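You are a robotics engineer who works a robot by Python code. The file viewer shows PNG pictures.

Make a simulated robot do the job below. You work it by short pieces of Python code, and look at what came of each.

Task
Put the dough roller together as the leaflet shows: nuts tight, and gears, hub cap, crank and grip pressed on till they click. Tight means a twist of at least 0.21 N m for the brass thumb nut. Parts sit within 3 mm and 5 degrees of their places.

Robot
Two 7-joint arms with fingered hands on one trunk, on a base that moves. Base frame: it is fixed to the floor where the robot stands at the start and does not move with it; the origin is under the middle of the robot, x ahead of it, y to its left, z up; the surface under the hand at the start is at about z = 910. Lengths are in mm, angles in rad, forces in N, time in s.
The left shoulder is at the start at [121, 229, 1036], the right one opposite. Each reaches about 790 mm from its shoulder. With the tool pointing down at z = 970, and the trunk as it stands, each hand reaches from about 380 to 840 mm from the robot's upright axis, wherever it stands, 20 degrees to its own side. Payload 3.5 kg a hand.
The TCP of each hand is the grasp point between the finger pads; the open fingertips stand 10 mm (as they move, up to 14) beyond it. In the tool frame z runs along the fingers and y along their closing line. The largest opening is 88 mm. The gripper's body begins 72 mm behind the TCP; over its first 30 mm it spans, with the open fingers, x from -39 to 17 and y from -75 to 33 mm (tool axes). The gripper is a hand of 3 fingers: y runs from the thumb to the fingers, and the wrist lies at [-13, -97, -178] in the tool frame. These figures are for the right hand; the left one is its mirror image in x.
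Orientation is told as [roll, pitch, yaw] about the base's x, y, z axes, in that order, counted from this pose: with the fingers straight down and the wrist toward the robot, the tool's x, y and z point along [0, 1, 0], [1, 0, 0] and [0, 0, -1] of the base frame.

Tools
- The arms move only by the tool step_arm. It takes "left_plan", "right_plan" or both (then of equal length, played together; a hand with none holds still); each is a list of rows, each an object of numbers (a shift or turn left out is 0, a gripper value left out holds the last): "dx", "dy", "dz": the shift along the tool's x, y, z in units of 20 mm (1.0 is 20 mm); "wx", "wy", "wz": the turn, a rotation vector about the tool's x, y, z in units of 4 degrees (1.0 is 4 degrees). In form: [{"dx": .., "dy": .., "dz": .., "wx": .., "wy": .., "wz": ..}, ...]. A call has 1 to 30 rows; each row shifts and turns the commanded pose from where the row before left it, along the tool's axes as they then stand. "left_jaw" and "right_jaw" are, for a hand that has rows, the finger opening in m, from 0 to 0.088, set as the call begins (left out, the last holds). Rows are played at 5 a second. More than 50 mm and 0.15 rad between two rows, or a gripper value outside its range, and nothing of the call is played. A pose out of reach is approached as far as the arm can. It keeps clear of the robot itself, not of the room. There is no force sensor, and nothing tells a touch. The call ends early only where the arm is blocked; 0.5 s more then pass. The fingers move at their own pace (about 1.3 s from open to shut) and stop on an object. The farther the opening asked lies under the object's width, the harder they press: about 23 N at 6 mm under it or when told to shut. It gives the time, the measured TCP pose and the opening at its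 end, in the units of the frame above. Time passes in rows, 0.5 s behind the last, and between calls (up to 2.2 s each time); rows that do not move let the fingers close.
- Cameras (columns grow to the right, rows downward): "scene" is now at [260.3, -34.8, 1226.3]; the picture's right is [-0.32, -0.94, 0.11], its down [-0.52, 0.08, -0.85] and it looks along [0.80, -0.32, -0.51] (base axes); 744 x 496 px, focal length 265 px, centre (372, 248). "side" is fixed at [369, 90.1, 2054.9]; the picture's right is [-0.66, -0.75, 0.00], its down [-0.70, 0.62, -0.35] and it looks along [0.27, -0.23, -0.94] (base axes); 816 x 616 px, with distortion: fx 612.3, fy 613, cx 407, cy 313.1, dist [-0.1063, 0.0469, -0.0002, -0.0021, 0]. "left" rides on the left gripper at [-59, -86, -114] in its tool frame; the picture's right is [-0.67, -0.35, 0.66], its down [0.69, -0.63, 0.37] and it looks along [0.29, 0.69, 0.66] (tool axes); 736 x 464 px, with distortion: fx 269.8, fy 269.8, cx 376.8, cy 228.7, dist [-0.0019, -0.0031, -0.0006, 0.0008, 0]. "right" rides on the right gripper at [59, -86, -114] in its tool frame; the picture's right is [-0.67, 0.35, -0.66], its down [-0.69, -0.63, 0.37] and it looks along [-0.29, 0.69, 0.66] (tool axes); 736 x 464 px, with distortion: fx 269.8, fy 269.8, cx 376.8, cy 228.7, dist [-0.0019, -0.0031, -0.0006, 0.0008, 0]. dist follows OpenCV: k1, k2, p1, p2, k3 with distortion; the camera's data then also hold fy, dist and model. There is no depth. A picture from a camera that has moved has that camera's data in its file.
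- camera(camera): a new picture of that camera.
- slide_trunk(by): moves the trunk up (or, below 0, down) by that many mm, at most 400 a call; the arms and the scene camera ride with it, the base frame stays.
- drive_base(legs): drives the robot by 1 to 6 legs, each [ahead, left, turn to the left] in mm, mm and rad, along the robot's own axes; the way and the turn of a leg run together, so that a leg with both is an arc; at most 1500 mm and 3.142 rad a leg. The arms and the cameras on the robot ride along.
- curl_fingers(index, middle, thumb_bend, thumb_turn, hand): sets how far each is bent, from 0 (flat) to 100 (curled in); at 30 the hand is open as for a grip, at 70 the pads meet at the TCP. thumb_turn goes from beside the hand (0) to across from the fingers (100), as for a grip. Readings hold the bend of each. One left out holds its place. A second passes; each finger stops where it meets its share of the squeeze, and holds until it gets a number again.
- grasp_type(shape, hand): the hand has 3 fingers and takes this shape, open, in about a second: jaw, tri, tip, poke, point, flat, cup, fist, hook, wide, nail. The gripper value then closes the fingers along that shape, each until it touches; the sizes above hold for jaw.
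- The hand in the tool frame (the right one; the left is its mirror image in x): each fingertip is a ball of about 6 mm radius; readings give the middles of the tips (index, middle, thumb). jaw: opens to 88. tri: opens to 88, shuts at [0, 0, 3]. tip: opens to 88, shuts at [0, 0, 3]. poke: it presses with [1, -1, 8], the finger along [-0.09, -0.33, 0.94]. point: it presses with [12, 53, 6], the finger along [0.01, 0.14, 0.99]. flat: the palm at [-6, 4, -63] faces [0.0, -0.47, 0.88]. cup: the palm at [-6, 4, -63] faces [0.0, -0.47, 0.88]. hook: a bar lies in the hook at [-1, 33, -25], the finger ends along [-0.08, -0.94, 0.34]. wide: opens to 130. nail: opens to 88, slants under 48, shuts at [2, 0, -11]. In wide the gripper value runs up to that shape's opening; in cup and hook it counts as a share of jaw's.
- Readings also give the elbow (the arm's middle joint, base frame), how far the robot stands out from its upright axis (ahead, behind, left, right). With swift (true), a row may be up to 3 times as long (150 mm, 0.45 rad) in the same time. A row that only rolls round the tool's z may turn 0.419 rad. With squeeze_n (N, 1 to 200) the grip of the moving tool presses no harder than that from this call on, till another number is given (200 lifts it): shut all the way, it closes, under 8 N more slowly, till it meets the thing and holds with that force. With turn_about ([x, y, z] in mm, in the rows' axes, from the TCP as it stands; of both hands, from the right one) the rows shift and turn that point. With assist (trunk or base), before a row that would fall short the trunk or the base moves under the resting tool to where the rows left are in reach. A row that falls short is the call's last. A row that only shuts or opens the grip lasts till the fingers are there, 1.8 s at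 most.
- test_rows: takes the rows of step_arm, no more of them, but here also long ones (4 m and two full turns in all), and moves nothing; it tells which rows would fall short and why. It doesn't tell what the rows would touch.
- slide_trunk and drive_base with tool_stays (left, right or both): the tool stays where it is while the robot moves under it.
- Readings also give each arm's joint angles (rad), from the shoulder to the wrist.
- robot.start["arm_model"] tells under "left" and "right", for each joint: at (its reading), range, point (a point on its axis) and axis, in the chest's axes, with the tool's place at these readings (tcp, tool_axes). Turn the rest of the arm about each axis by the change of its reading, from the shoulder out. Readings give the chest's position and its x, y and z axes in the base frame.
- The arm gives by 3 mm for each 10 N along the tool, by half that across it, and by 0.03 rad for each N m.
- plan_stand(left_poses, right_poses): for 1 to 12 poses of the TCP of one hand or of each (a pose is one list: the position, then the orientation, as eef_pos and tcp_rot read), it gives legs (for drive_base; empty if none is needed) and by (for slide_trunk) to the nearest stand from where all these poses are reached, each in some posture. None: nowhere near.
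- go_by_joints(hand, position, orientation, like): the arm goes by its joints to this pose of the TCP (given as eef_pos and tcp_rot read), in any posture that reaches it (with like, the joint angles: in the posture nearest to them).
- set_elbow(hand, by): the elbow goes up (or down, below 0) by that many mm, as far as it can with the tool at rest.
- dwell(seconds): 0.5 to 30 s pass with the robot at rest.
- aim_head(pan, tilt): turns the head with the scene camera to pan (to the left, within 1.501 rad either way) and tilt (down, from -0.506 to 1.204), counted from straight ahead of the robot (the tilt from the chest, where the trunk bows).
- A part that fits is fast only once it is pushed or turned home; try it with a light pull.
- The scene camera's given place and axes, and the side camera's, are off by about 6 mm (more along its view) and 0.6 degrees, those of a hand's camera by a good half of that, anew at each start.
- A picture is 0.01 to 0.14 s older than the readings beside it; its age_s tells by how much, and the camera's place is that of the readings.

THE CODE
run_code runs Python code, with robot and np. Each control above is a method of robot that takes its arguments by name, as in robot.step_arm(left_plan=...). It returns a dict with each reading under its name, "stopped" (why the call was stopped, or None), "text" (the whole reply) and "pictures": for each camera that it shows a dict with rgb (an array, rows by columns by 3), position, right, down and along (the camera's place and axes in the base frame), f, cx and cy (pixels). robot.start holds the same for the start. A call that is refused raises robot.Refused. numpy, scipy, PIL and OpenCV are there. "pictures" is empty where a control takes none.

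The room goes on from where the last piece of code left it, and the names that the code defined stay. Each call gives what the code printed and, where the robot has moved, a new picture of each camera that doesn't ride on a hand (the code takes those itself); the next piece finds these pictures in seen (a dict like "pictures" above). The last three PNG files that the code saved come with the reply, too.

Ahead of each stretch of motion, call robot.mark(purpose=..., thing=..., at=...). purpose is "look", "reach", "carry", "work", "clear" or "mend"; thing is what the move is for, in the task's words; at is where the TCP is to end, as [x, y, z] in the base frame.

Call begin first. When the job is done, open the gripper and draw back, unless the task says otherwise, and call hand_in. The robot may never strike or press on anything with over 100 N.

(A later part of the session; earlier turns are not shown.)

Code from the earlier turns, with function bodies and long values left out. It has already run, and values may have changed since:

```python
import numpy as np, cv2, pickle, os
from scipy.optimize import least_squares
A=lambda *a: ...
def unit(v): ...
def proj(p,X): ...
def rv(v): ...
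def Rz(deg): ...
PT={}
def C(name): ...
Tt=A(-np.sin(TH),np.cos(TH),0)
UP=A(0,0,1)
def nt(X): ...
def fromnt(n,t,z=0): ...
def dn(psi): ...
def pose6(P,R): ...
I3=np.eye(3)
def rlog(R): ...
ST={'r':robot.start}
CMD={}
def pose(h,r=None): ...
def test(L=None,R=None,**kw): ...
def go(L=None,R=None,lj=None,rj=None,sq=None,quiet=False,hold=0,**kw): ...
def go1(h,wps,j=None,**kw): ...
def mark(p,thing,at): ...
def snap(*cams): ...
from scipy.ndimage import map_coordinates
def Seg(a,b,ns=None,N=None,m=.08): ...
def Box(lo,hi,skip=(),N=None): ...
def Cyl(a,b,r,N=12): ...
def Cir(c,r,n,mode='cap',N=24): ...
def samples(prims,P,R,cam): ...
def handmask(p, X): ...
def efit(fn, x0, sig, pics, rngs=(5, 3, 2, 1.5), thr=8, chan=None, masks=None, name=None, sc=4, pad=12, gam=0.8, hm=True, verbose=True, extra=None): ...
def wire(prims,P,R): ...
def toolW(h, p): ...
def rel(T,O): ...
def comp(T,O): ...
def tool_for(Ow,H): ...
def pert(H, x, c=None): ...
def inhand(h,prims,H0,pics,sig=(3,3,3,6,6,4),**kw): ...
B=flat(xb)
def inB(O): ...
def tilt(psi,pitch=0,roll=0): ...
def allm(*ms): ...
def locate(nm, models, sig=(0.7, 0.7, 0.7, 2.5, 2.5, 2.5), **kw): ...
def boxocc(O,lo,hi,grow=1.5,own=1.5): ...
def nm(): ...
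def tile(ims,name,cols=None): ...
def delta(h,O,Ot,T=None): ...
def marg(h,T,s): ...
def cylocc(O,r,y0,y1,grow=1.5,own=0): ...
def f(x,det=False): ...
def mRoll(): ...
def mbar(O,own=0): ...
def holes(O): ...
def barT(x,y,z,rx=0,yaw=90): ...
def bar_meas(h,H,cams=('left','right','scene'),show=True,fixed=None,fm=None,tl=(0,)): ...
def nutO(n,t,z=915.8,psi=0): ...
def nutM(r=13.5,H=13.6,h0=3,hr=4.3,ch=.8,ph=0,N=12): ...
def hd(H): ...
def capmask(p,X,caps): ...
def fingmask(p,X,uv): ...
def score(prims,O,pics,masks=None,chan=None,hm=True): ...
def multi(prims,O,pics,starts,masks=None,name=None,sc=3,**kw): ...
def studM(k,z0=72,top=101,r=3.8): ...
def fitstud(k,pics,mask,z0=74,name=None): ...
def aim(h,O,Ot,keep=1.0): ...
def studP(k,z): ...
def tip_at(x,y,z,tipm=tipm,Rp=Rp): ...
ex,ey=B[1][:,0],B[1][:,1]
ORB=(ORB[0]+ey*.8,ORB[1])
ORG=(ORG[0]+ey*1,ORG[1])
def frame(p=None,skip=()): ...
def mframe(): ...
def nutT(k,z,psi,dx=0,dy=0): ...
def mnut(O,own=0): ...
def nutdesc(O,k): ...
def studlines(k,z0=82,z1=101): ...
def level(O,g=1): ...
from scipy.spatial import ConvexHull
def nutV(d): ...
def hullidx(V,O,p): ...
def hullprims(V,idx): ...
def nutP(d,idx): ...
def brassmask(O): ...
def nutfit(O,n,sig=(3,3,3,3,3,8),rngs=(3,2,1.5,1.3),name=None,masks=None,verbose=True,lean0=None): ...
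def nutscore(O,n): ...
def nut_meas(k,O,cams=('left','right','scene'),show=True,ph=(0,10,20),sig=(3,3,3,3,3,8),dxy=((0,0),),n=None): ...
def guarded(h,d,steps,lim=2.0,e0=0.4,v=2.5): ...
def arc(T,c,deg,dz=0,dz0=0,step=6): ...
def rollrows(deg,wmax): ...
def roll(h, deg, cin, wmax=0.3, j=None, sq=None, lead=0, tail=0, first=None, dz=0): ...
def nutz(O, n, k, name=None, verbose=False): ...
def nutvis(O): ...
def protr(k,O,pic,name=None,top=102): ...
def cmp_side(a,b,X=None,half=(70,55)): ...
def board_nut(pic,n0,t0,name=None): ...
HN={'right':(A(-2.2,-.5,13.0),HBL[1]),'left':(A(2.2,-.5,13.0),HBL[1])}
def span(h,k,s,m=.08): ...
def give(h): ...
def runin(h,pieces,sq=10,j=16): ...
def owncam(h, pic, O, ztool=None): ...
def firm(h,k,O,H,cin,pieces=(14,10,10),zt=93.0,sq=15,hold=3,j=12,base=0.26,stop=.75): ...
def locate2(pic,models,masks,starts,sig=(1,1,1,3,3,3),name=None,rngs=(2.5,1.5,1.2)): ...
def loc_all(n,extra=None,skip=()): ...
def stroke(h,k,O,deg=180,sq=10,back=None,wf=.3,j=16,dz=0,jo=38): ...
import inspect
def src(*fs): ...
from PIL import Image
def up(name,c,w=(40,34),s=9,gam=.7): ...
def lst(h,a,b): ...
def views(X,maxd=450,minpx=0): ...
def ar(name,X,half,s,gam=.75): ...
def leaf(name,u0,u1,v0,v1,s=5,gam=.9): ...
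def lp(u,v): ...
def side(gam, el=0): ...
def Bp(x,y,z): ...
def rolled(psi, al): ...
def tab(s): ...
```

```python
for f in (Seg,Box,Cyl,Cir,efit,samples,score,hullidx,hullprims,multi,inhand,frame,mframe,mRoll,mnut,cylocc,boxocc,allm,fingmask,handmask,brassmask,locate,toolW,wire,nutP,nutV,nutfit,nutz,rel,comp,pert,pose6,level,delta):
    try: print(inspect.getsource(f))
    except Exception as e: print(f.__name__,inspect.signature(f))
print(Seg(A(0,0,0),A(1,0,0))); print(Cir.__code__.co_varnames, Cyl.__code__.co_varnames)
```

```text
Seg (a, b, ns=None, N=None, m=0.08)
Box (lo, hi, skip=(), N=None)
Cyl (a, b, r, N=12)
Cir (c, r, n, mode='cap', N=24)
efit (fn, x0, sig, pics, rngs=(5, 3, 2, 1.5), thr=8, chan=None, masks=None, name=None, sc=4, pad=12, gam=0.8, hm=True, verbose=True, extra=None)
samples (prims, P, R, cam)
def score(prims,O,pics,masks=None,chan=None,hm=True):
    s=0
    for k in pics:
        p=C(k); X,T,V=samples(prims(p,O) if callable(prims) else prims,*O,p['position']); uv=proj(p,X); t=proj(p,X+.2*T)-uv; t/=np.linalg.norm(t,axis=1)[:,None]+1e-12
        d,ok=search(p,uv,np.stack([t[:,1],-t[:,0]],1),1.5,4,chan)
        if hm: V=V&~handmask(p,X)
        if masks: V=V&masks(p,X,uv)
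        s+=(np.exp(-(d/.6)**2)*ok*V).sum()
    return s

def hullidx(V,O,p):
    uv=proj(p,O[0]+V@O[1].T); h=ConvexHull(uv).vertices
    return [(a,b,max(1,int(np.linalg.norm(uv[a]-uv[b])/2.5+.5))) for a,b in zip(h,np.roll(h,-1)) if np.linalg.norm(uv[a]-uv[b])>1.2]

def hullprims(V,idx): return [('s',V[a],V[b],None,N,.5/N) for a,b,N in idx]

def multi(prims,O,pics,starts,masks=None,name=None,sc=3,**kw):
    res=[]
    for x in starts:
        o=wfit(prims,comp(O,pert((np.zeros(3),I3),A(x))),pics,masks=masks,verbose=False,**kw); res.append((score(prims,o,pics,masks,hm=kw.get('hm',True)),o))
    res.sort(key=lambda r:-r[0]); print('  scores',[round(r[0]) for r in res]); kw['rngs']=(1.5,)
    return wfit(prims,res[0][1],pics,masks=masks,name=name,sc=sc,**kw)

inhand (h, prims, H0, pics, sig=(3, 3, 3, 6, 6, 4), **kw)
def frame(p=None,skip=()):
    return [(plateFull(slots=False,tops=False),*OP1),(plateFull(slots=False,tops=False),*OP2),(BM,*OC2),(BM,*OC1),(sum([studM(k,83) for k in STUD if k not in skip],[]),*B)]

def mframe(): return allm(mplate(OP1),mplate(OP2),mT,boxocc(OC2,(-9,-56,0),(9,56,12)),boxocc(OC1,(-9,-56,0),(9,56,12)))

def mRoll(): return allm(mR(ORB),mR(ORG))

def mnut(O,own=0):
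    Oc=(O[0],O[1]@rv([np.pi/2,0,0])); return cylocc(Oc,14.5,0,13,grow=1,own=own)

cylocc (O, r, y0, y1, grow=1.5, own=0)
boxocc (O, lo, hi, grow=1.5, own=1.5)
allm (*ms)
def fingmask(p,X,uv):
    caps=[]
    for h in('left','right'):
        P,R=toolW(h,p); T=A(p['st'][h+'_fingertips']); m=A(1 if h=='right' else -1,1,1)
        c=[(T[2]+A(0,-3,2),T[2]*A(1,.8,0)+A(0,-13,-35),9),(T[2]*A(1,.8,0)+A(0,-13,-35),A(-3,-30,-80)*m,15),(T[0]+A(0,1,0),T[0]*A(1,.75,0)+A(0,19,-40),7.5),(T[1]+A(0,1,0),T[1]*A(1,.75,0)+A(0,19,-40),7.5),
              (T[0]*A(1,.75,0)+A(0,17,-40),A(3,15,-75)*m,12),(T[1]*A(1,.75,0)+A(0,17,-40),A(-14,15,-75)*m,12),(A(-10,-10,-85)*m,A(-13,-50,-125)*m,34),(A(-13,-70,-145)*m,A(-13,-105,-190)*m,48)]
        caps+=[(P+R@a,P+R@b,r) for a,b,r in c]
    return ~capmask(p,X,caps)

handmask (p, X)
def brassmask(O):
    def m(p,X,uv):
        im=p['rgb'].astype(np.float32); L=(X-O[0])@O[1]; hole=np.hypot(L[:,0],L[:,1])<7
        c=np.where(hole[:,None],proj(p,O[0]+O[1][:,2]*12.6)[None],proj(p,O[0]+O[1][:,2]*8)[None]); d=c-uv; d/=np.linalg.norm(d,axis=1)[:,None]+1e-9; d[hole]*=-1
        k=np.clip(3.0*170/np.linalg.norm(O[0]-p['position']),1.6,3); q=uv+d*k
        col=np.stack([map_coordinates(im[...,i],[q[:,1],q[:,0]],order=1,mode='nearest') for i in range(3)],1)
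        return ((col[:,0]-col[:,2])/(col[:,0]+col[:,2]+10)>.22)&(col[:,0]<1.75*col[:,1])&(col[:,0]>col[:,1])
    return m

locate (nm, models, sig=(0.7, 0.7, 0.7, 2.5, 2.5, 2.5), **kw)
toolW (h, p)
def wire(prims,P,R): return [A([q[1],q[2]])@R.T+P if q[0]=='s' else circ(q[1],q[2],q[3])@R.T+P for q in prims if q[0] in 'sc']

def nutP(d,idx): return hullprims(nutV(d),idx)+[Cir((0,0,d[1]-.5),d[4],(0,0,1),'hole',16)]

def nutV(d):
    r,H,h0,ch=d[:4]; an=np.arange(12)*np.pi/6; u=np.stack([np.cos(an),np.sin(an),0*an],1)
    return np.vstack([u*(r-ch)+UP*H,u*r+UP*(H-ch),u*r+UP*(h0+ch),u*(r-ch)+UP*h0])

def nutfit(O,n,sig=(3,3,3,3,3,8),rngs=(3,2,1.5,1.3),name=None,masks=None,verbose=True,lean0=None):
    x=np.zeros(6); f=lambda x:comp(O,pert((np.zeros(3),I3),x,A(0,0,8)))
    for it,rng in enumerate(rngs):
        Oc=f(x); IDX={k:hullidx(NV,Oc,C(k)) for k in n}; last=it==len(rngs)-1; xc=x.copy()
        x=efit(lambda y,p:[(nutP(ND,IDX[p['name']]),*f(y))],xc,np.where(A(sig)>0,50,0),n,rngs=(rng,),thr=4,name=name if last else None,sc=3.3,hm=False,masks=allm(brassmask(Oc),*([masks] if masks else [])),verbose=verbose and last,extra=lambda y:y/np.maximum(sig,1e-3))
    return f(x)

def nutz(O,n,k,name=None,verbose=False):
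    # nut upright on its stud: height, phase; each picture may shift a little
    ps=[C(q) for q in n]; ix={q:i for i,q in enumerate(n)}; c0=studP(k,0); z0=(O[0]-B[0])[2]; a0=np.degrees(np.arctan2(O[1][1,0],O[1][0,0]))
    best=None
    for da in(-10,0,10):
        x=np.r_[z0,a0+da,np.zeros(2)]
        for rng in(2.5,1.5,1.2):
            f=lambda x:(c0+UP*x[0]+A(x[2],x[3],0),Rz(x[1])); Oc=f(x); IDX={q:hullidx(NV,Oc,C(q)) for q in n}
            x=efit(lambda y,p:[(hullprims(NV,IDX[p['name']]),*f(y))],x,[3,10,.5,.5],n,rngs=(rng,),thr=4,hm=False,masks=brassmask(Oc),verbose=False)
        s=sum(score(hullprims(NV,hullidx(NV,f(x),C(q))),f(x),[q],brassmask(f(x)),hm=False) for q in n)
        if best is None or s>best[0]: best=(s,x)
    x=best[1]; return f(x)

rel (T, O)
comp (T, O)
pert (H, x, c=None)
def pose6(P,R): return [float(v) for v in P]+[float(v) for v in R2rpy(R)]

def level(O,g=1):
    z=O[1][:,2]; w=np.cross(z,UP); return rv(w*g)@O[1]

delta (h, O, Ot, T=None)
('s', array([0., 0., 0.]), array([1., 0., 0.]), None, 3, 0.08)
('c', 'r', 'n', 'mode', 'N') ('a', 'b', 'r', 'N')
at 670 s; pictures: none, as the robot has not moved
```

```python
from PIL import ImageDraw
def ring(r,z,N=32,c=(0,0)): a=np.arange(N)*2*np.pi/N; return np.stack([c[0]+r*np.cos(a),c[1]+r*np.sin(a),z+0*a],1)
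def cylV(r,z0,z1,ch0=0,ch1=0,c=(0,0),N=32):
    V=[ring(r,z0+ch0,N,c),ring(r,z1-ch1,N,c)]
    if ch0: V+=[ring(r-ch0*.3,z0+ch0*.3,N,c),ring(r-ch0,z0,N,c)]
    if ch1: V+=[ring(r-ch1*.3,z1-ch1*.3,N,c),ring(r-ch1,z1,N,c)]
    return np.vstack(V)
def gearV(d):
    ro,rr,wt,wb,z0,z1,rh,H=d[:8]; out=[cylV(rr,z0,z1),cylV(rh,z1,H,0,1.5)]
    for i in range(12):
        q=A([rr-1,wb],[rr-1,-wb],[(ro+rr)/2,wb*.88],[(ro+rr)/2,-wb*.88],[ro,wt],[ro,-wt]); a=i*np.pi/6; q=q@A([np.cos(a),np.sin(a)],[-np.sin(a),np.cos(a)])
        out.append(np.vstack([np.c_[q,np.full(6,z0)],np.c_[q,np.full(6,z1)]]))
    return out
def silh(pcs,O,p,step=1.5):
    U=[proj(p,O[0]+V@O[1].T) for V in pcs]; Hs=[ConvexHull(u) for u in U]; idx=[];uv=[];nr=[]
    for i,(u,hh) in enumerate(zip(U,Hs)):
        v=hh.vertices; a,b=v,np.roll(v,-1); L=np.linalg.norm(u[b]-u[a],axis=1); cs=np.r_[0,np.cumsum(L)]
        s=np.arange(step/2,cs[-1],step); j=np.searchsorted(cs,s)-1; f=(s-cs[j])/L[j]; q=u[a[j]]*(1-f[:,None])+u[b[j]]*f[:,None]; t=(u[b[j]]-u[a[j]])/L[j][:,None]; n_=np.stack([t[:,1],-t[:,0]],1)
        keep=np.ones(len(q),bool)
        for m,h2 in enumerate(Hs):
            if m!=i: keep&=((q+n_*1.0)@h2.equations[:,:2].T+h2.equations[:,2]).max(1)>0.3
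        idx+=[(i,a[jj],b[jj],ff) for jj,ff,kk in zip(j,f,keep) if kk]; uv.append(q[keep]); nr.append(n_[keep])
    off=np.r_[0,np.cumsum([len(V) for V in pcs])]; I=np.array([(off[i]+a,off[i]+b) for i,a,b,f in idx]); F=np.array([f for i,a,b,f in idx])[:,None]
    return I,F,np.vstack(uv),np.vstack(nr)
def isgreen(c): return np.clip(((c[...,1]-np.maximum(c[...,0],c[...,2]))/(c[...,1]+12)-.13)/.12,0,1)
def isblue(c): return np.clip(((c[...,2]-c[...,0])/(c[...,2]+12)-.22)/.15,0,1)
def edges(p,uv,nr,rng,col,thr=4):
    s=np.arange(-rng-2,rng+2.01,.25); q=uv[:,None]+nr[:,None]*s[None,:,None]; im=p['rgb'].astype(np.float32)
    c=np.stack([map_coordinates(im[...,i],[q[...,1],q[...,0]],order=1,mode='nearest') for i in range(3)],-1)
    g=np.linalg.norm(c[:,4:]-c[:,:-4],axis=-1)[:,6:-6]; ss=s[8:-8]; w=np.exp(-(ss/rng)**2*.7)[None]*np.ones_like(g)
    if col: L=col(c); w=w*np.clip(L[:,2:-14]-L[:,14:-2],0,1)
    pk=np.zeros_like(g,bool); pk[:,1:-1]=(g[:,1:-1]>=g[:,:-2])&(g[:,1:-1]>=g[:,2:]); sc_=g*w*pk; j=sc_.argmax(1); r=np.arange(len(j)); ok=sc_[r,j]>thr
    j=np.clip(j,1,g.shape[1]-2); y0,y1,y2=g[r,j-1],g[r,j],g[r,j+1]; d=ss[j]+.25*np.clip(.5*(y0-y2)/(y0-2*y1+y2-1e-9),-1,1)
    H_,W_=im.shape[:2]; ok&=(uv[:,0]>3)&(uv[:,0]<W_-4)&(uv[:,1]>3)&(uv[:,1]<H_-4)
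    return d,ok
def sfit(fn,x0,sig,pics,col=None,masks=None,rngs=(3,2,1.5,1.2),name=None,sc=5,verbose=True,thr=4,step=1.5,pad=14,gam=.7):
    # fn(x,p)->(pieces,pose); x0 is also the prior's middle
    x0=np.array(x0,float); sig=np.array(sig,float); fr=sig>0; x=x0.copy(); ps=[C(q) if isinstance(q,str) else q for q in pics]
    def obs(x,rng):
        D=[]
        for p in ps:
            pcs,O=fn(x,p); I,F,uv,nr=silh(pcs,O,p,step); V=np.vstack(pcs); X=O[0]+(V[I[:,0]]*(1-F)+V[I[:,1]]*F)@O[1].T
            d,ok=edges(p,uv,nr,rng,col,thr); vv=masks(p,X,uv) if masks else np.ones(len(uv),bool); D.append((I,F,uv,nr,d,ok&vv,vv))
        return D
    for rng in rngs:
        D=obs(x,rng)
        def res(y):
            xx=x.copy(); xx[fr]=y; r=[]
            for p,(I,F,uv,nr,d,ok,vv) in zip(ps,D):
                pcs,O=fn(xx,p); V=np.vstack(pcs); X=O[0]+(V[I[ok,0]]*(1-F[ok])+V[I[ok,1]]*F[ok])@O[1].T
                if ok.any(): e=((proj(p,X)-uv[ok])*nr[ok]).sum(1)-d[ok]; c=max(.45,rng/4); r.append(np.sign(e)*c*np.sqrt(np.log1p((e/c)**2))/.5)
            return np.concatenate(r+[(xx-x0)[fr]/sig[fr]])
        so=least_squares(res,x[fr],diff_step=None,max_nfev=12); x[fr]=so.x
    D=obs(x,1.2); S_=sum((np.exp(-(d/.6)**2)*ok).sum() for I,F,uv,nr,d,ok,vv in D); sfit.score=S_
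    if verbose:
        sd=np.zeros(len(x)); sd[fr]=np.sqrt(np.diag(np.linalg.inv(so.jac.T@so.jac)))
        print('fit',x.round(2),'sd',sd.round(2),' '.join('%s %d/%d %.2f'%(p['name'],q[5].sum(),q[6].sum(),np.sqrt((q[4][q[5]]**2).mean()) if q[5].any() else 0) for p,q in zip(ps,D)),'score %.0f'%S_)
    if name:
        ims=[]
        for p,(I,F,uv,nr,d,ok,vv) in zip(ps,D):
            lo=np.maximum(np.floor(uv.min(0))-pad,0).astype(int); hi=np.minimum(np.ceil(uv.max(0))+pad,p['rgb'].shape[1::-1]).astype(int); s_=min(sc*2.2,sc*110/max(hi-lo))
            a=(255*(p['rgb'][lo[1]:hi[1],lo[0]:hi[0]]/255.)**gam).astype(np.uint8); im=Image.fromarray(a).resize((int(a.shape[1]*s_),int(a.shape[0]*s_)),Image.BICUBIC); dr=ImageDraw.Draw(im)
            for u,o,v in zip((uv-lo+.5)*s_,ok,vv):
                if v: dr.ellipse([u[0]-1,u[1]-1,u[0]+1,u[1]+1],fill=(255,255,0) if o else (255,0,255))
            dr.text((2,2),p['name'],fill=(255,255,0)); ims.append(im)
        tile(ims,name,min(3,len(ims)))
    return x
GD=A(17,11.6,.45,1.7,0,9,7,20)
pics=['left5','left8','left3','left29']; ix={q:i for i,q in enumerate(pics)}
def fn(x,p):
    i=ix[p['name']]; return gearV(x[:8]),(fromnt(x[9+2*i],x[10+2*i],915.8),Rz(x[8]-21.4))
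best=None
for ph in(0,10,20):
    x=sfit(fn,np.r_[GD,ph,[615.3,-102]*4],np.r_[np.zeros(8),10,[4,4]*4],pics,isgreen,rngs=(6,4,3,2),verbose=False)
    if best is None or sfit.score>best[0]: best=(sfit.score,x)
x=sfit(fn,best[1],np.r_[1,1,.3,.5,1,2,1,2,10,[4,4]*4],pics,isgreen,name=nm()); xg0=x
```

```text
fit [  16.46   11.91    0.53    1.7     0.04    9.76    7.33   20.96    5.    616.86 -102.76  615.22 -100.92  615.5  -101.91  617.7  -102.4 ] sd [0.08 0.09 0.05 0.05 0.74 0.69 0.17 0.68 0.1  0.22 0.46 0.16 0.34 0.26 0.27 0.09 0.26] left5 159/196 0.31 left8 120/161 0.27 left3 101/141 0.31 left29 80/113 0.27 score 382
at 670 s; pictures: v156.png
```

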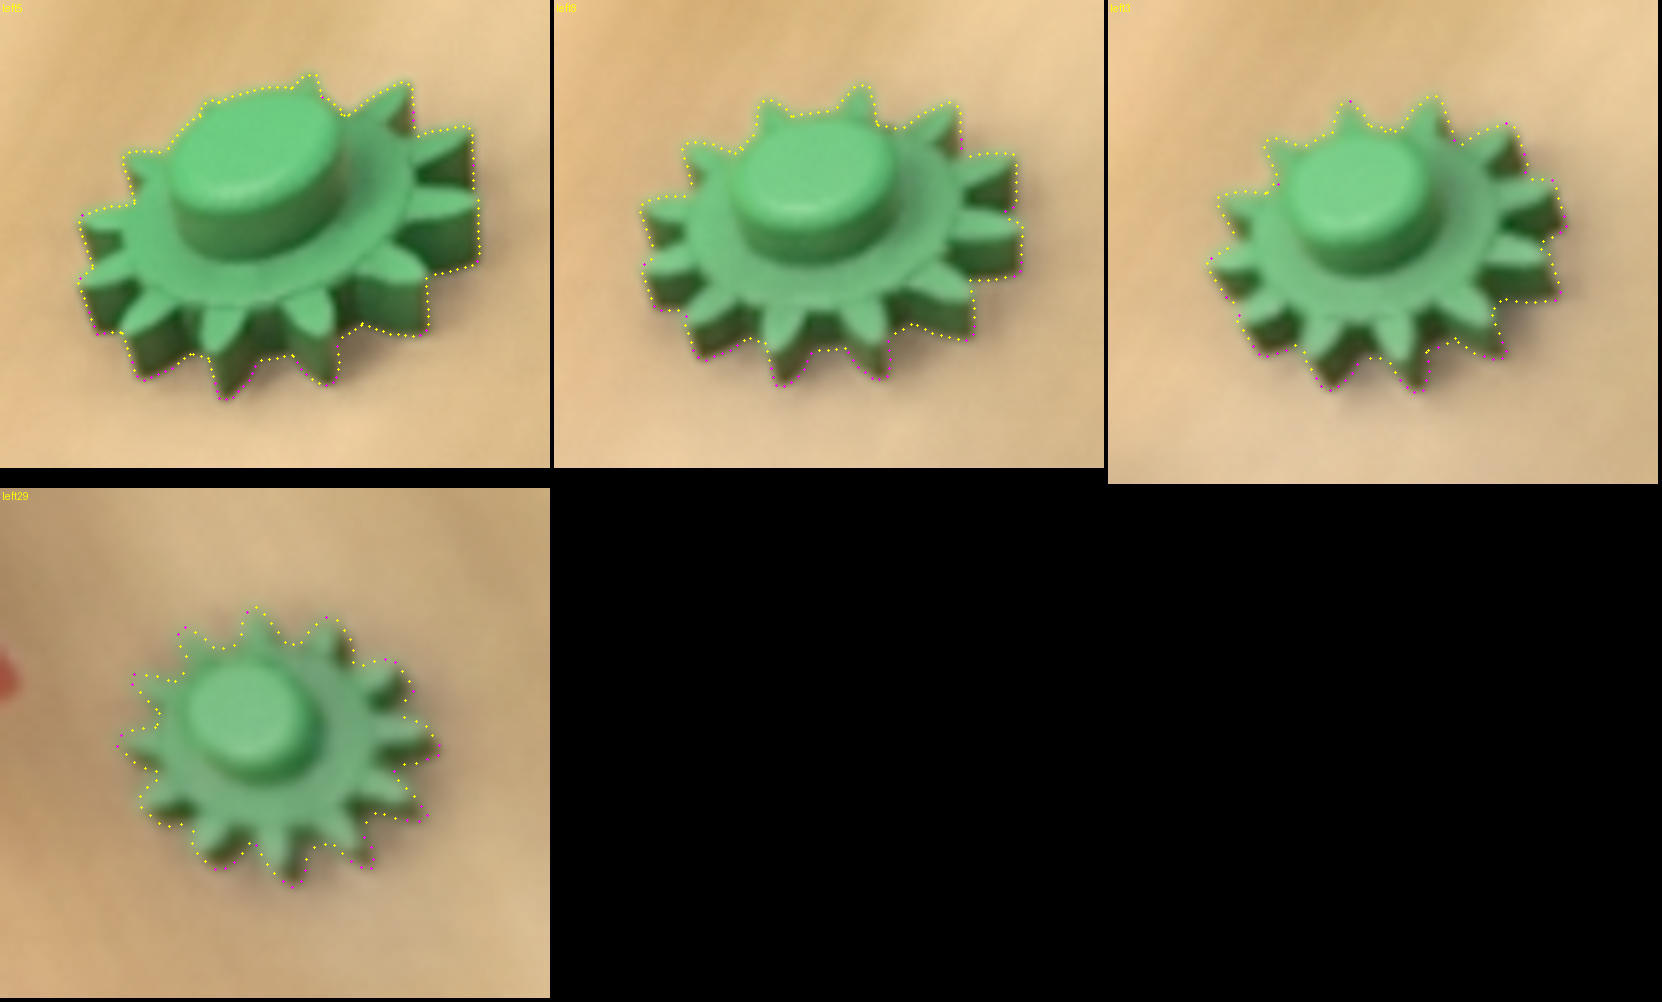

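```python
GD=A(16.6,11.9,.5,1.7,0,10,7.3,20.3); GV=gearV(GD)
def tipview(pic,h,half=(55,50),s=7,gam=.6):
    p=C(pic); P,R=toolW(h,p); T=A(p['st'][h+'_fingertips']); c=proj(p,np.array([P+R@A(0,0,-8)]))[0]; lo=(c-half).astype(int).clip(0); hi=lo+2*np.array(half)
    a=(255*(p['rgb'][lo[1]:hi[1],lo[0]:hi[0]]/255.)**gam).astype(np.uint8); im=Image.fromarray(a).resize((a.shape[1]*s,a.shape[0]*s),Image.BICUBIC); dr=ImageDraw.Draw(im)
    for t in T:
        X=P+R@t; v=unit(X-p['position']); a_=unit(np.cross(v,UP+A(.1,0,0))); b_=np.cross(v,a_); an=np.arange(24)*np.pi/12
        for u in (proj(p,X+6*(np.cos(an)[:,None]*a_+np.sin(an)[:,None]*b_))-lo+.5)*s: dr.ellipse([u[0]-1,u[1]-1,u[0]+1,u[1]+1],fill=(255,255,0))
        for z_ in (9,12,15):
            u=(proj(p,np.array([P+R@A(t[0],t[1],z_)]))[0]-lo+.5)*s; dr.ellipse([u[0]-2,u[1]-2,u[0]+2,u[1]+2],fill=(255,0,0))
    dr.text((2,2),pic+' '+h,fill=(255,255,0)); return im
tile([tipview('left227','right'),tipview('right233','left'),tipview('right227','right'),tipview('left208','right'),tipview('right190','right'),tipview('left233','left')],nm(),3)
```

```text
tile scaled 0.8049242424242424
at 670 s; pictures: v157.png
```

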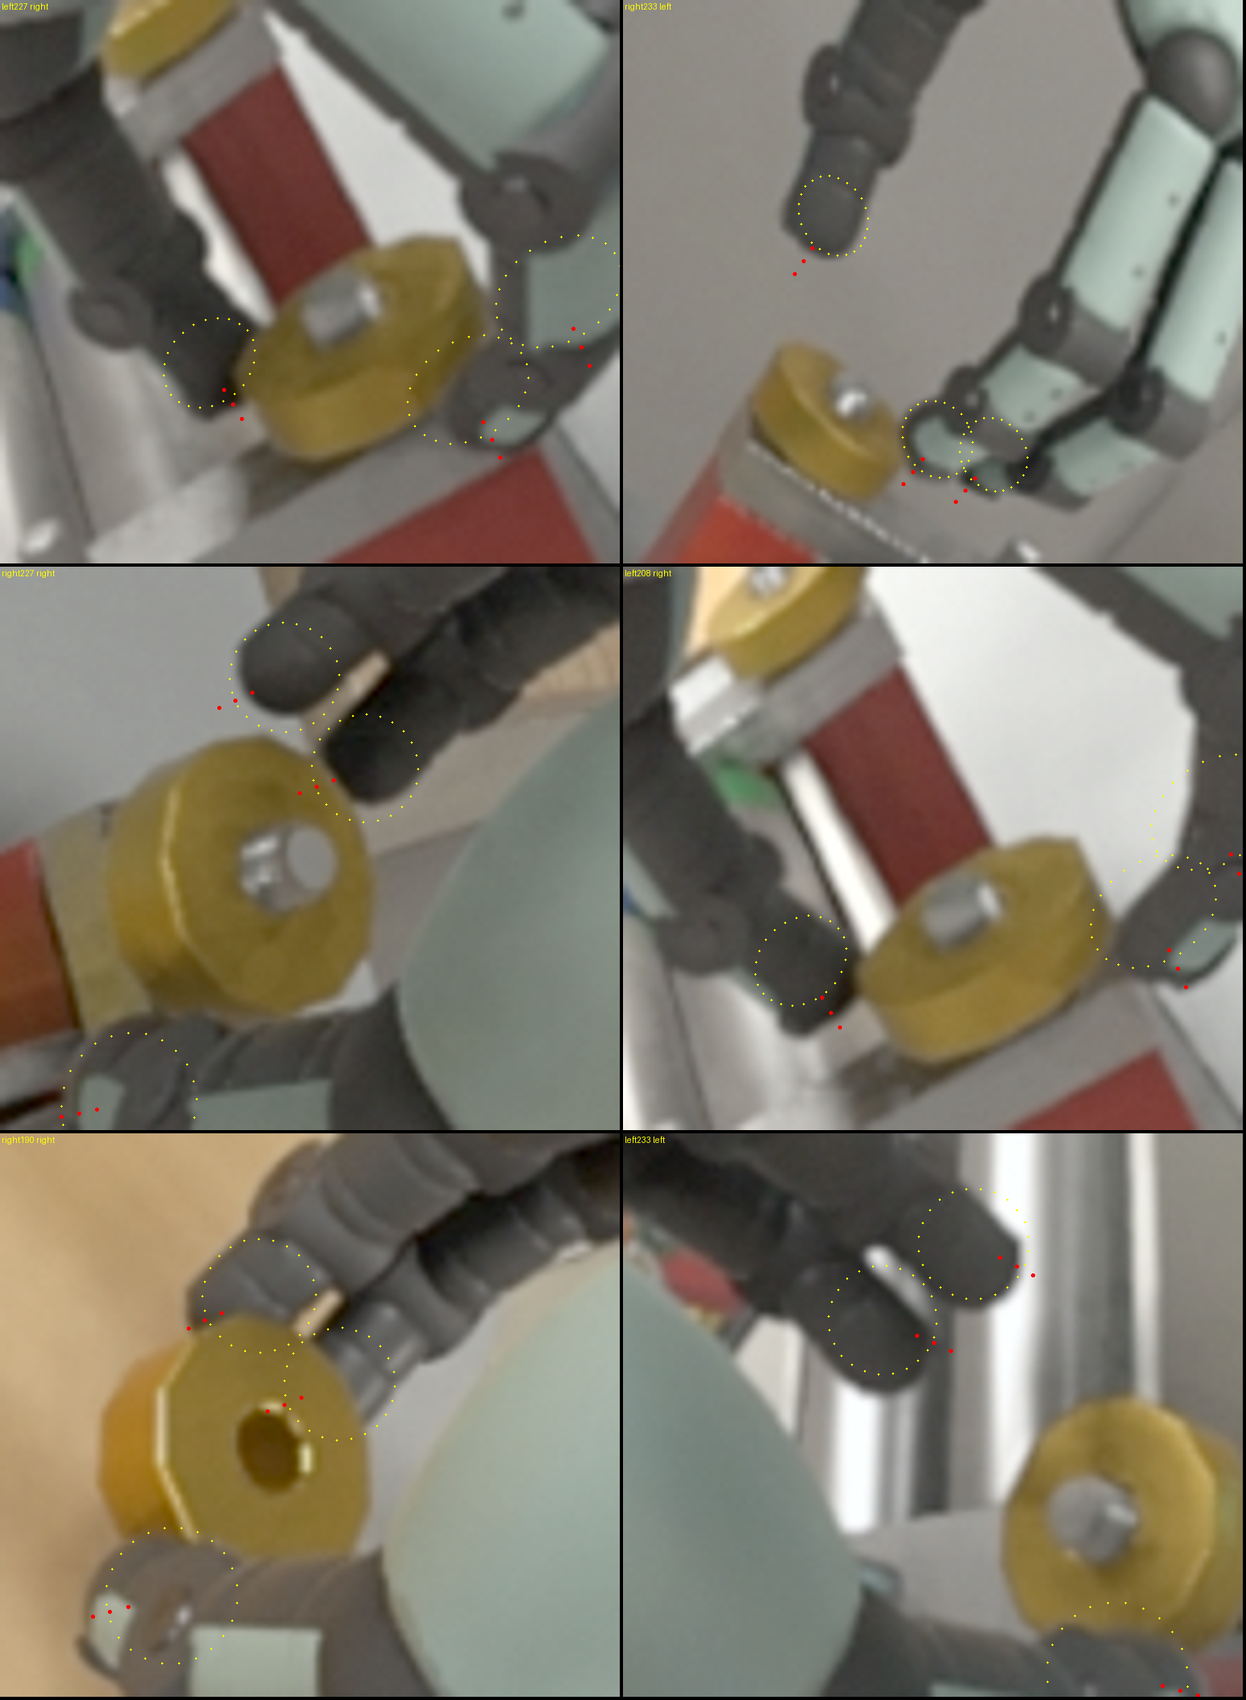

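```python
def upO(n,t,z=915.8,psi=0): return fromnt(n,t,z),Rz(psi-21.4)
RU=HN['right'][1]
HG=(A(-0.6,0.5,20.2),RU)
VL=(fromnt(660,400,1056),tilt(-5,0))
Tg=tool_for(upO(615.8,-101.9,915.8,20),HG); hov=(Tg[0]+UP*30,Tg[1])
Rw=[(fromnt(620,-60,1015),dn(24)),hov]; Lw=[VL]
t_=test(L=Lw,R=Rw); print(t_[:60])
mark('reach','green gear',Tg[0])
if t_.startswith('every') or 'every row' in t_[:60]:
    go(L=Lw,R=Rw,rj=30,blend=60)
    n=snap('right','left','scene')
    def board_fit(pic,V,n0,t0,ph,col,per=30,name=None,zs=.7):
        fn=lambda x,p:(V,upO(*x)); best=None
        for a in (ph,) if per is None else(ph,ph+per/3,ph-per/3):
          for dn_,dt in((0,0),(3,0),(-3,0),(0,3),(0,-3)):
            x=sfit(fn,[n0+dn_,t0+dt,915.8,a],[4,4,zs,0 if per is None else 10],[pic],col,fingmask,rngs=(5,3,2),verbose=False)
            if best is None or sfit.score>best[0]: best=(sfit.score,x)
        x=best[1].copy(); 
        return sfit(fn,x,[4,4,zs,0 if per is None else 10],[pic],col,fingmask,rngs=(1.5,1.2),name=name)
    xb=board_fit(n[0],GV,615.8,-101.9,5,isgreen,name=nm(),zs=2)
    Image.fromarray(C(n[1])['rgb']).resize((1472,928),Image.BICUBIC).save(nm())
```

```text
test 16 rows: every row is in reach
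left fingertips at the last pose, as now bent (base frame): [[780.0, 113.0, 1054.0], [786.0, 125.0, 1054.0], [738.0, 142.0, 1055.0]]
right fingertips at the last pose, as now bent (base frame): [[565.0, -311.0, 960.0], [565.0, -326.0, 961.0], [514.0, -318.0, 962.0]]
every row is in reach
left fingertips at the last pose, as n
l t674 nt [ 660.8  398.3 1056.9] psi -5.0 z [-0. -0. -1.] err [ 0.8 -1.7  0.9] rot [-0.1   0.18  0.04] w 39.2 q [ 1.9  0.8 -1.4  1.9  1.7 -1.6  1.8] el [ 462.  690. 1249.]
r t674 nt [618.3 -98.3 963.6] psi 20.2 z [-0.  0. -1.] err [ 3.2  3.2 -2.4] rot [0.14 0.11 0.2 ] w 30.0 q [ 0.8  2.2 -1.2  2.   2.2 -0.4 -0.2] el [ 282. -173. 1286.]
['right237', 'left237', 'scene237']
fit [ 617.08 -103.64  914.52    5.13] sd [0.38 0.13 0.62 0.24] right237 85/108 0.34 score 68
at 674 s; pictures: scene, side, v158.png, v159.png
```

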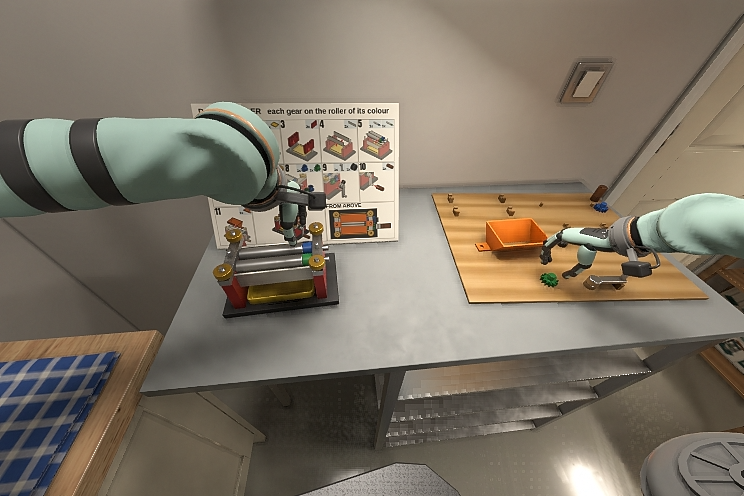

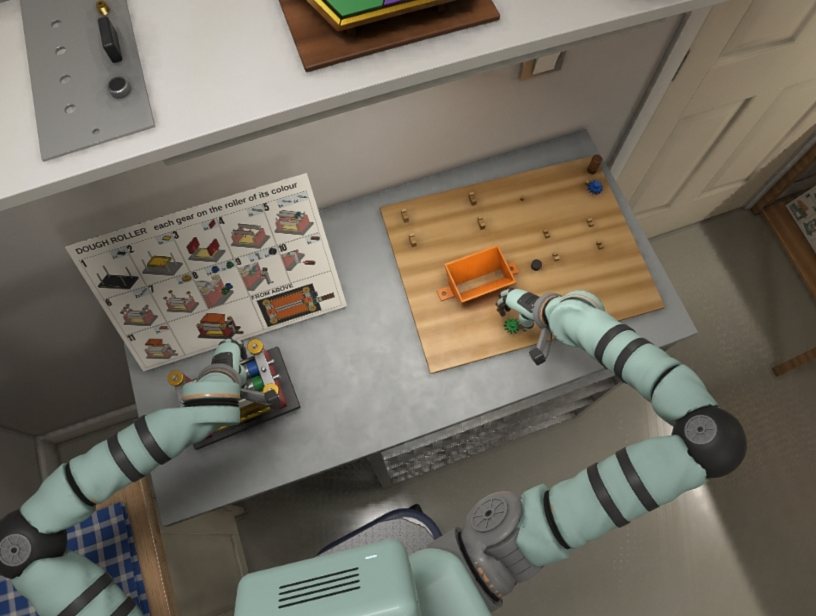

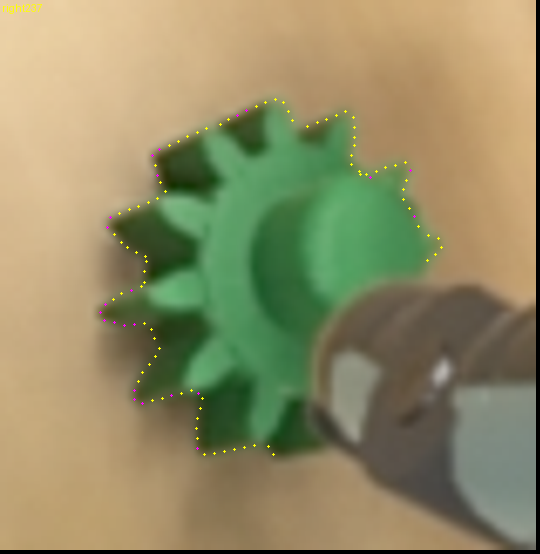

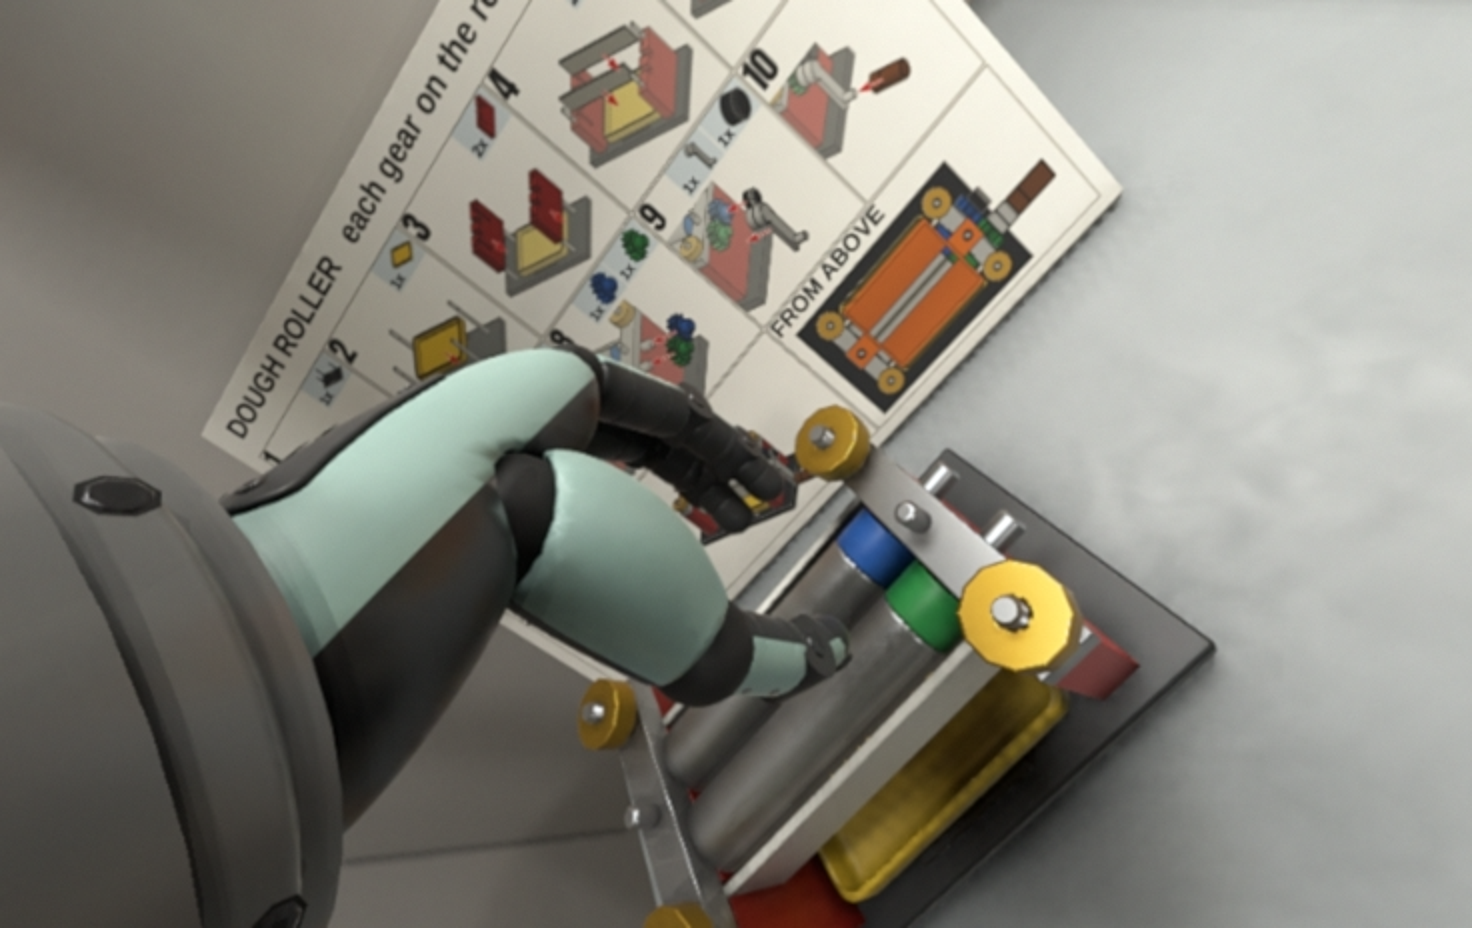

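```python
h='right'
def relgo(h,Tt_):  # commanded pose that takes the tool from its present reading to Tt_
    Pm,Rm=pose(h); P,R=CMD[h]; return Tt_[0]+(P-Pm),Tt_[1]
xb=sfit(lambda x,p:(GV,upO(*x)),[xb[0]-.4,xb[1],915.1,xb[3]],[4,4,.01,5],[n[0]],isgreen,fingmask,rngs=(1.5,1.2))
Tg=relgo(h,tool_for(upO(xb[0],xb[1],915.1,20),HG))
go1(h,[(Tg[0]+UP*13,Tg[1]),Tg],v=8)
go1(h,[CMD[h]],4,sq=9,hold=4); print(ST['r'][h+'_fingertips'])
n=snap('right')
def hand_fit(h,pic,V,H0,col,sig=(2,2,2,4,4,6),name=None,spins=(0,),c=(0,0,10),masks=fingmask,verbose=True):
    T=toolW(h,C(pic)); f=lambda x:comp(comp(T,H0),pert((np.zeros(3),I3),x,A(*c))); best=None
    for a in spins:
      for d in((0,0),(2,0),(-2,0),(0,2),(0,-2)):
        x=sfit(lambda x,p:(V,f(x)),[d[0],d[1],0,0,0,a],sig,[pic],col,masks,rngs=(4,2.5,1.5),verbose=False)
        if best is None or sfit.score>best[0]: best=(sfit.score,x)
    x=sfit(lambda x,p:(V,f(x)),best[1],sig,[pic],col,masks,rngs=(1.5,1.2),name=name,verbose=verbose)
    H=rel(T,f(x)); ax=-H[1][:,2]; print('  in hand',H[0].round(1),'axis lean (x,y) deg',np.degrees(ax[:2]).round(1)); return H
H0=rel(tool_for(upO(xb[0],xb[1],915.1,20),HG),upO(xb[0],xb[1],915.1,xb[3]))
Hg=hand_fit(h,n[0],GV,H0,isgreen,name=nm())
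```

```text
fit [ 616.76 -103.56  915.1     5.3 ] sd [0.08 0.06 0.01 0.25] right237 82/108 0.35 score 65
r t676 nt [ 616.  -104.8  936.6] psi 20.2 z [-0.  0. -1.] err [ 3.1  1.6 -1.1] rot [0.14 0.11 0.2 ] w 30.0 q [ 0.8  2.1 -1.2  2.   2.2 -0.4 -0.2] el [ 293. -181. 1278.]
r t678 nt [ 617.  -103.8  935.7] psi 20.2 z [-0.  0. -1.] err [ 4.1  2.6 -2. ] rot [0.03 0.07 0.2 ] w 16.5 q [ 0.8  2.1 -1.2  2.   2.2 -0.4 -0.2] el [ 291. -180. 1280.]
[[6.7, 10.2, 3.1], [-6.6, 15.3, 3.1], [0.6, -15.8, 3.0]]
['right238']
fit [-1.4  -1.    0.28 -2.27  1.52 -0.06] sd [0.8  0.23 1.15 1.31 1.96 0.62] right238 38/56 0.31 score 31
  in hand [-1.5 -1.5 19.9] axis lean (x,y) deg [-1.8 -2. ]
at 678 s; pictures: scene, side, v160.png
```

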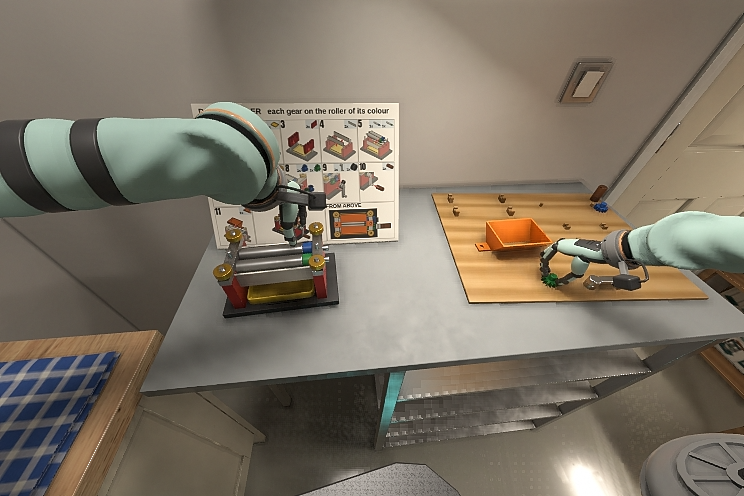

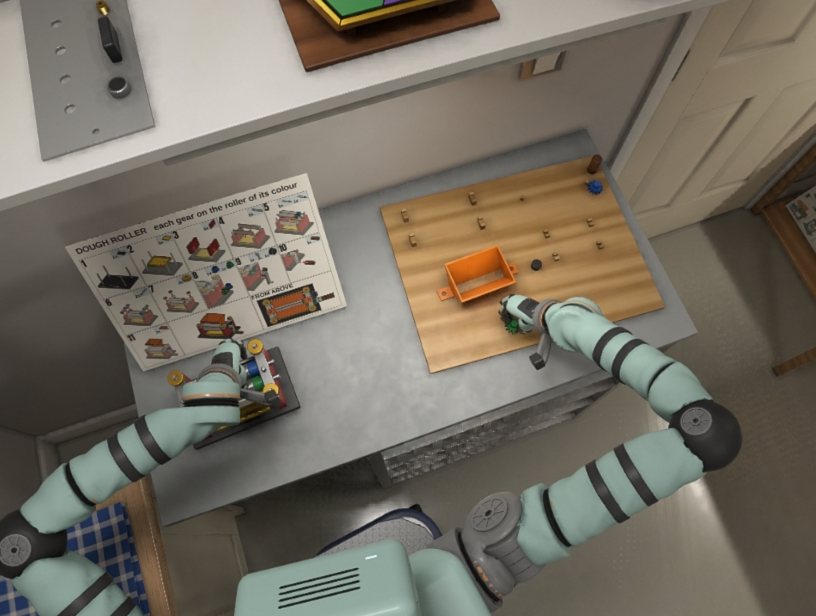

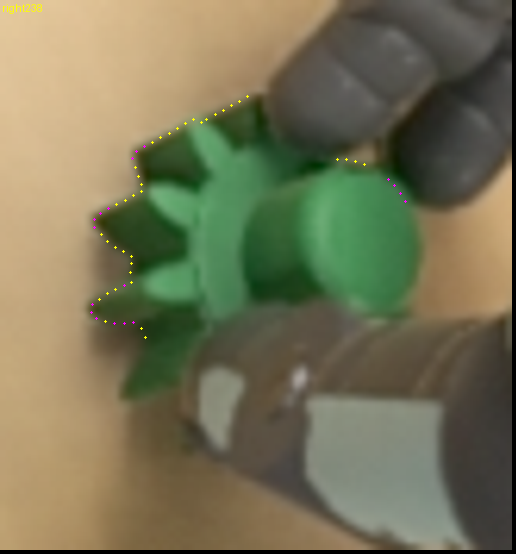

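```python
mark('carry','green gear',Bp(-14.5,-106,64.4))
P,R=CMD[h]; go1(h,[(P+UP*22,R)],v=7); print(ST['r'][h+'_fingertips'])
n=snap('right'); Hg=hand_fit(h,n[0],GV,Hg,isgreen,sig=(2,2,2,6,6,6),name=nm())
```

```text
r t679 nt [ 616.4 -102.9  957.6] psi 20.2 z [-0.  0. -1.] err [ 3.5  3.5 -2.1] rot [0.03 0.07 0.2 ] w 16.8 q [ 0.8  2.2 -1.2  2.   2.2 -0.4 -0.2] el [ 283. -175. 1288.]
[[6.9, 9.2, 3.7], [-7.1, 15.9, 4.5], [-1.5, -14.7, 2.2]]
['right239']
fit [ 0.92  0.17 -0.91  1.61  1.62 -3.57] sd [0.74 0.19 0.98 1.37 2.48 0.67] right239 53/68 0.37 score 41
  in hand [-1.3 -0.8 20.8] axis lean (x,y) deg [ 0.2 -3.1]
at 679 s; pictures: scene, side, v161.png
```

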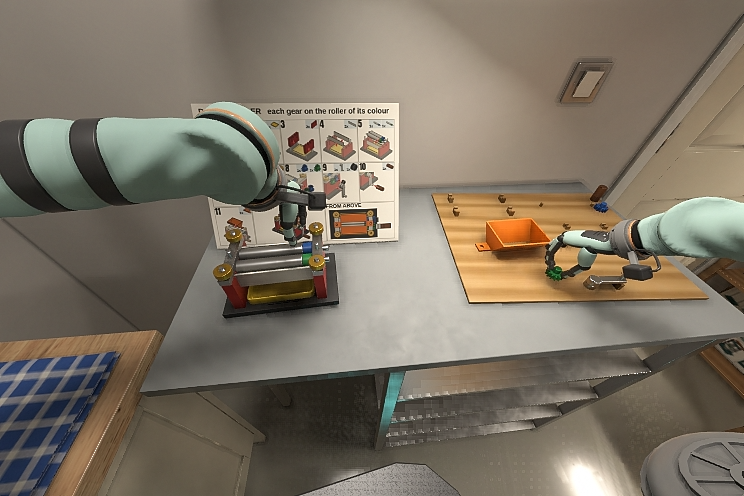

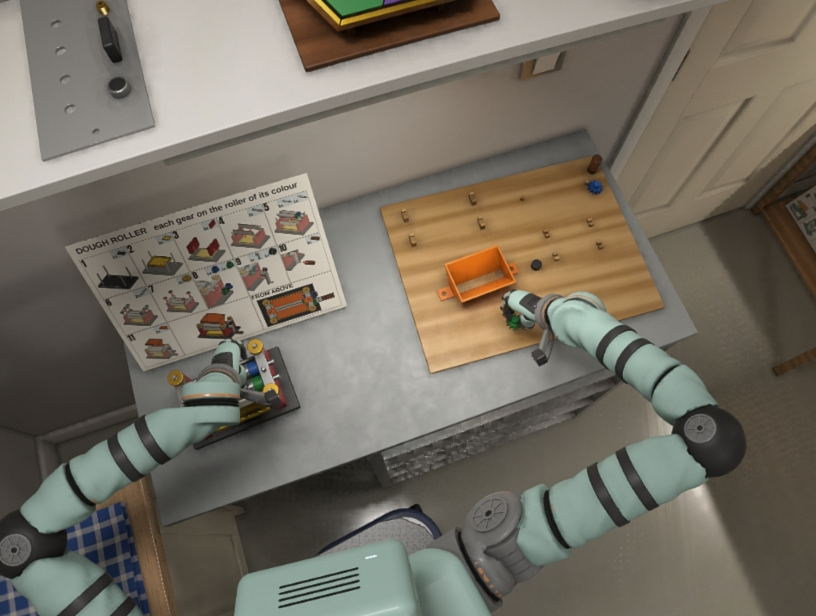

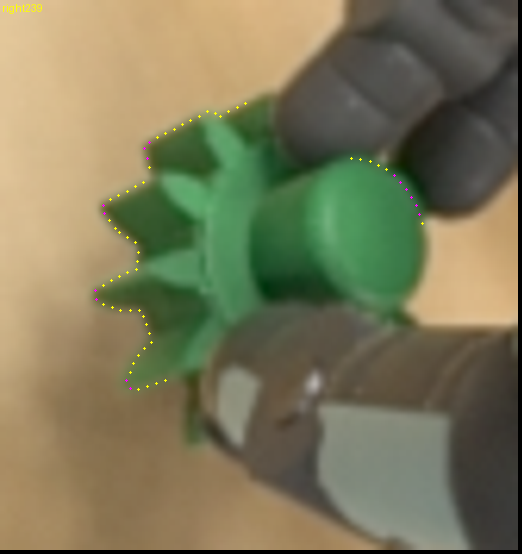

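```python
print(inB(ORG) if True else '', (B[1].T@(ORG[0]-B[0])).round(2),(B[1].T@(ORB[0]-B[0])).round(2))
def toB(X): return B[1].T@(X-B[0])
def rmin(a,b):
    w=np.cross(a,b); s=np.linalg.norm(w); return rv(w/s*np.arctan2(s,a@b)) if s>1e-9 else np.eye(3)
def sideT(H,X,R0,g=1.0):  # tool pose that puts the held part's origin at X with its z along -ey
    R=rv(g*rlog(rmin(R0@H[1][:,2],-ey)))@R0; return X-R@H[0],R
def pdesc(O,x0,z0,per=None):
    X=toB(O[0]); a=B[1].T@O[1][:,2]; u=B[1].T@O[1][:,0]; ph=np.degrees(np.arctan2(u[2],u[0]))
    return 'off x %.2f z %.2f  y %.1f  lean x %.1f z %.1f  phase %.1f'%(X[0]-x0,X[2]-z0,X[1],np.degrees(a[0]),np.degrees(a[2]),ph%per if per else ph)
XG,ZG=-14.5,64.4
T1=sideT(Hg,Bp(XG,-110,ZG),side(25),.6)
P,R=CMD[h]; off=P-pose(h)[0]
mid=(fromnt(625,60,1022),R@rv(rlog(R.T@T1[1])*.45))
W=[(P+UP*35+Tt*15,R),mid,(T1[0]-ey*45+UP*6,T1[1]),T1]
t_=test(R=W); print(t_[:60])
if 'every row' in t_[:60]:
    go(R=W,blend=50); print(ST['r'][h+'_fingertips'])
    n=snap('left','right','scene'); Hg=hand_fit(h,n[1],GV,Hg,isgreen,sig=(2,2,2,6,6,6),name=nm())
    tile([Image.fromarray(C(q)['rgb']) for q in n[:2]],nm(),2)
```

```text
inB [-14.76   0.67  64.41] rx,ry,yaw [0.78 2.76 0.72] [-14.76   0.67  64.41] [14.4  0.8 64.4]
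test 20 rows: every row is in reach
right fingertips at the last pose, as now bent (base frame): [[737.0, 54.0, 990.0], [737.0, 55.0, 974.0], [713.0, 62.0, 993.0]]
every row is in reach
right fingertips at the last pose, as 
r t684 nt [655.9 315.8 987.7] psi 1.0 z [-0.03  1.   -0.01] err [ 2.4  1.9 -1.6] rot [0.03 0.17 0.21] w 11.4 q [ 1.4  1.3 -1.7  2.2  2.3  0.5  0.8] el [ 495. -102. 1166.]
[[6.8, 7.9, 2.7], [-8.2, 10.1, 1.6], [0.4, -10.4, 2.2]]
['left240', 'right240', 'scene240']
fit [-0.25  0.94 -2.21  0.37 -1.25 -1.35] sd [0.58 0.17 0.74 1.24 2.14 0.64] right240 62/79 0.34 score 49
  in hand [-0.3 -0.6 23.1] axis lean (x,y) deg [ 0.1 -1.8]
at 684 s; pictures: scene, side, v162.png, v163.png
```

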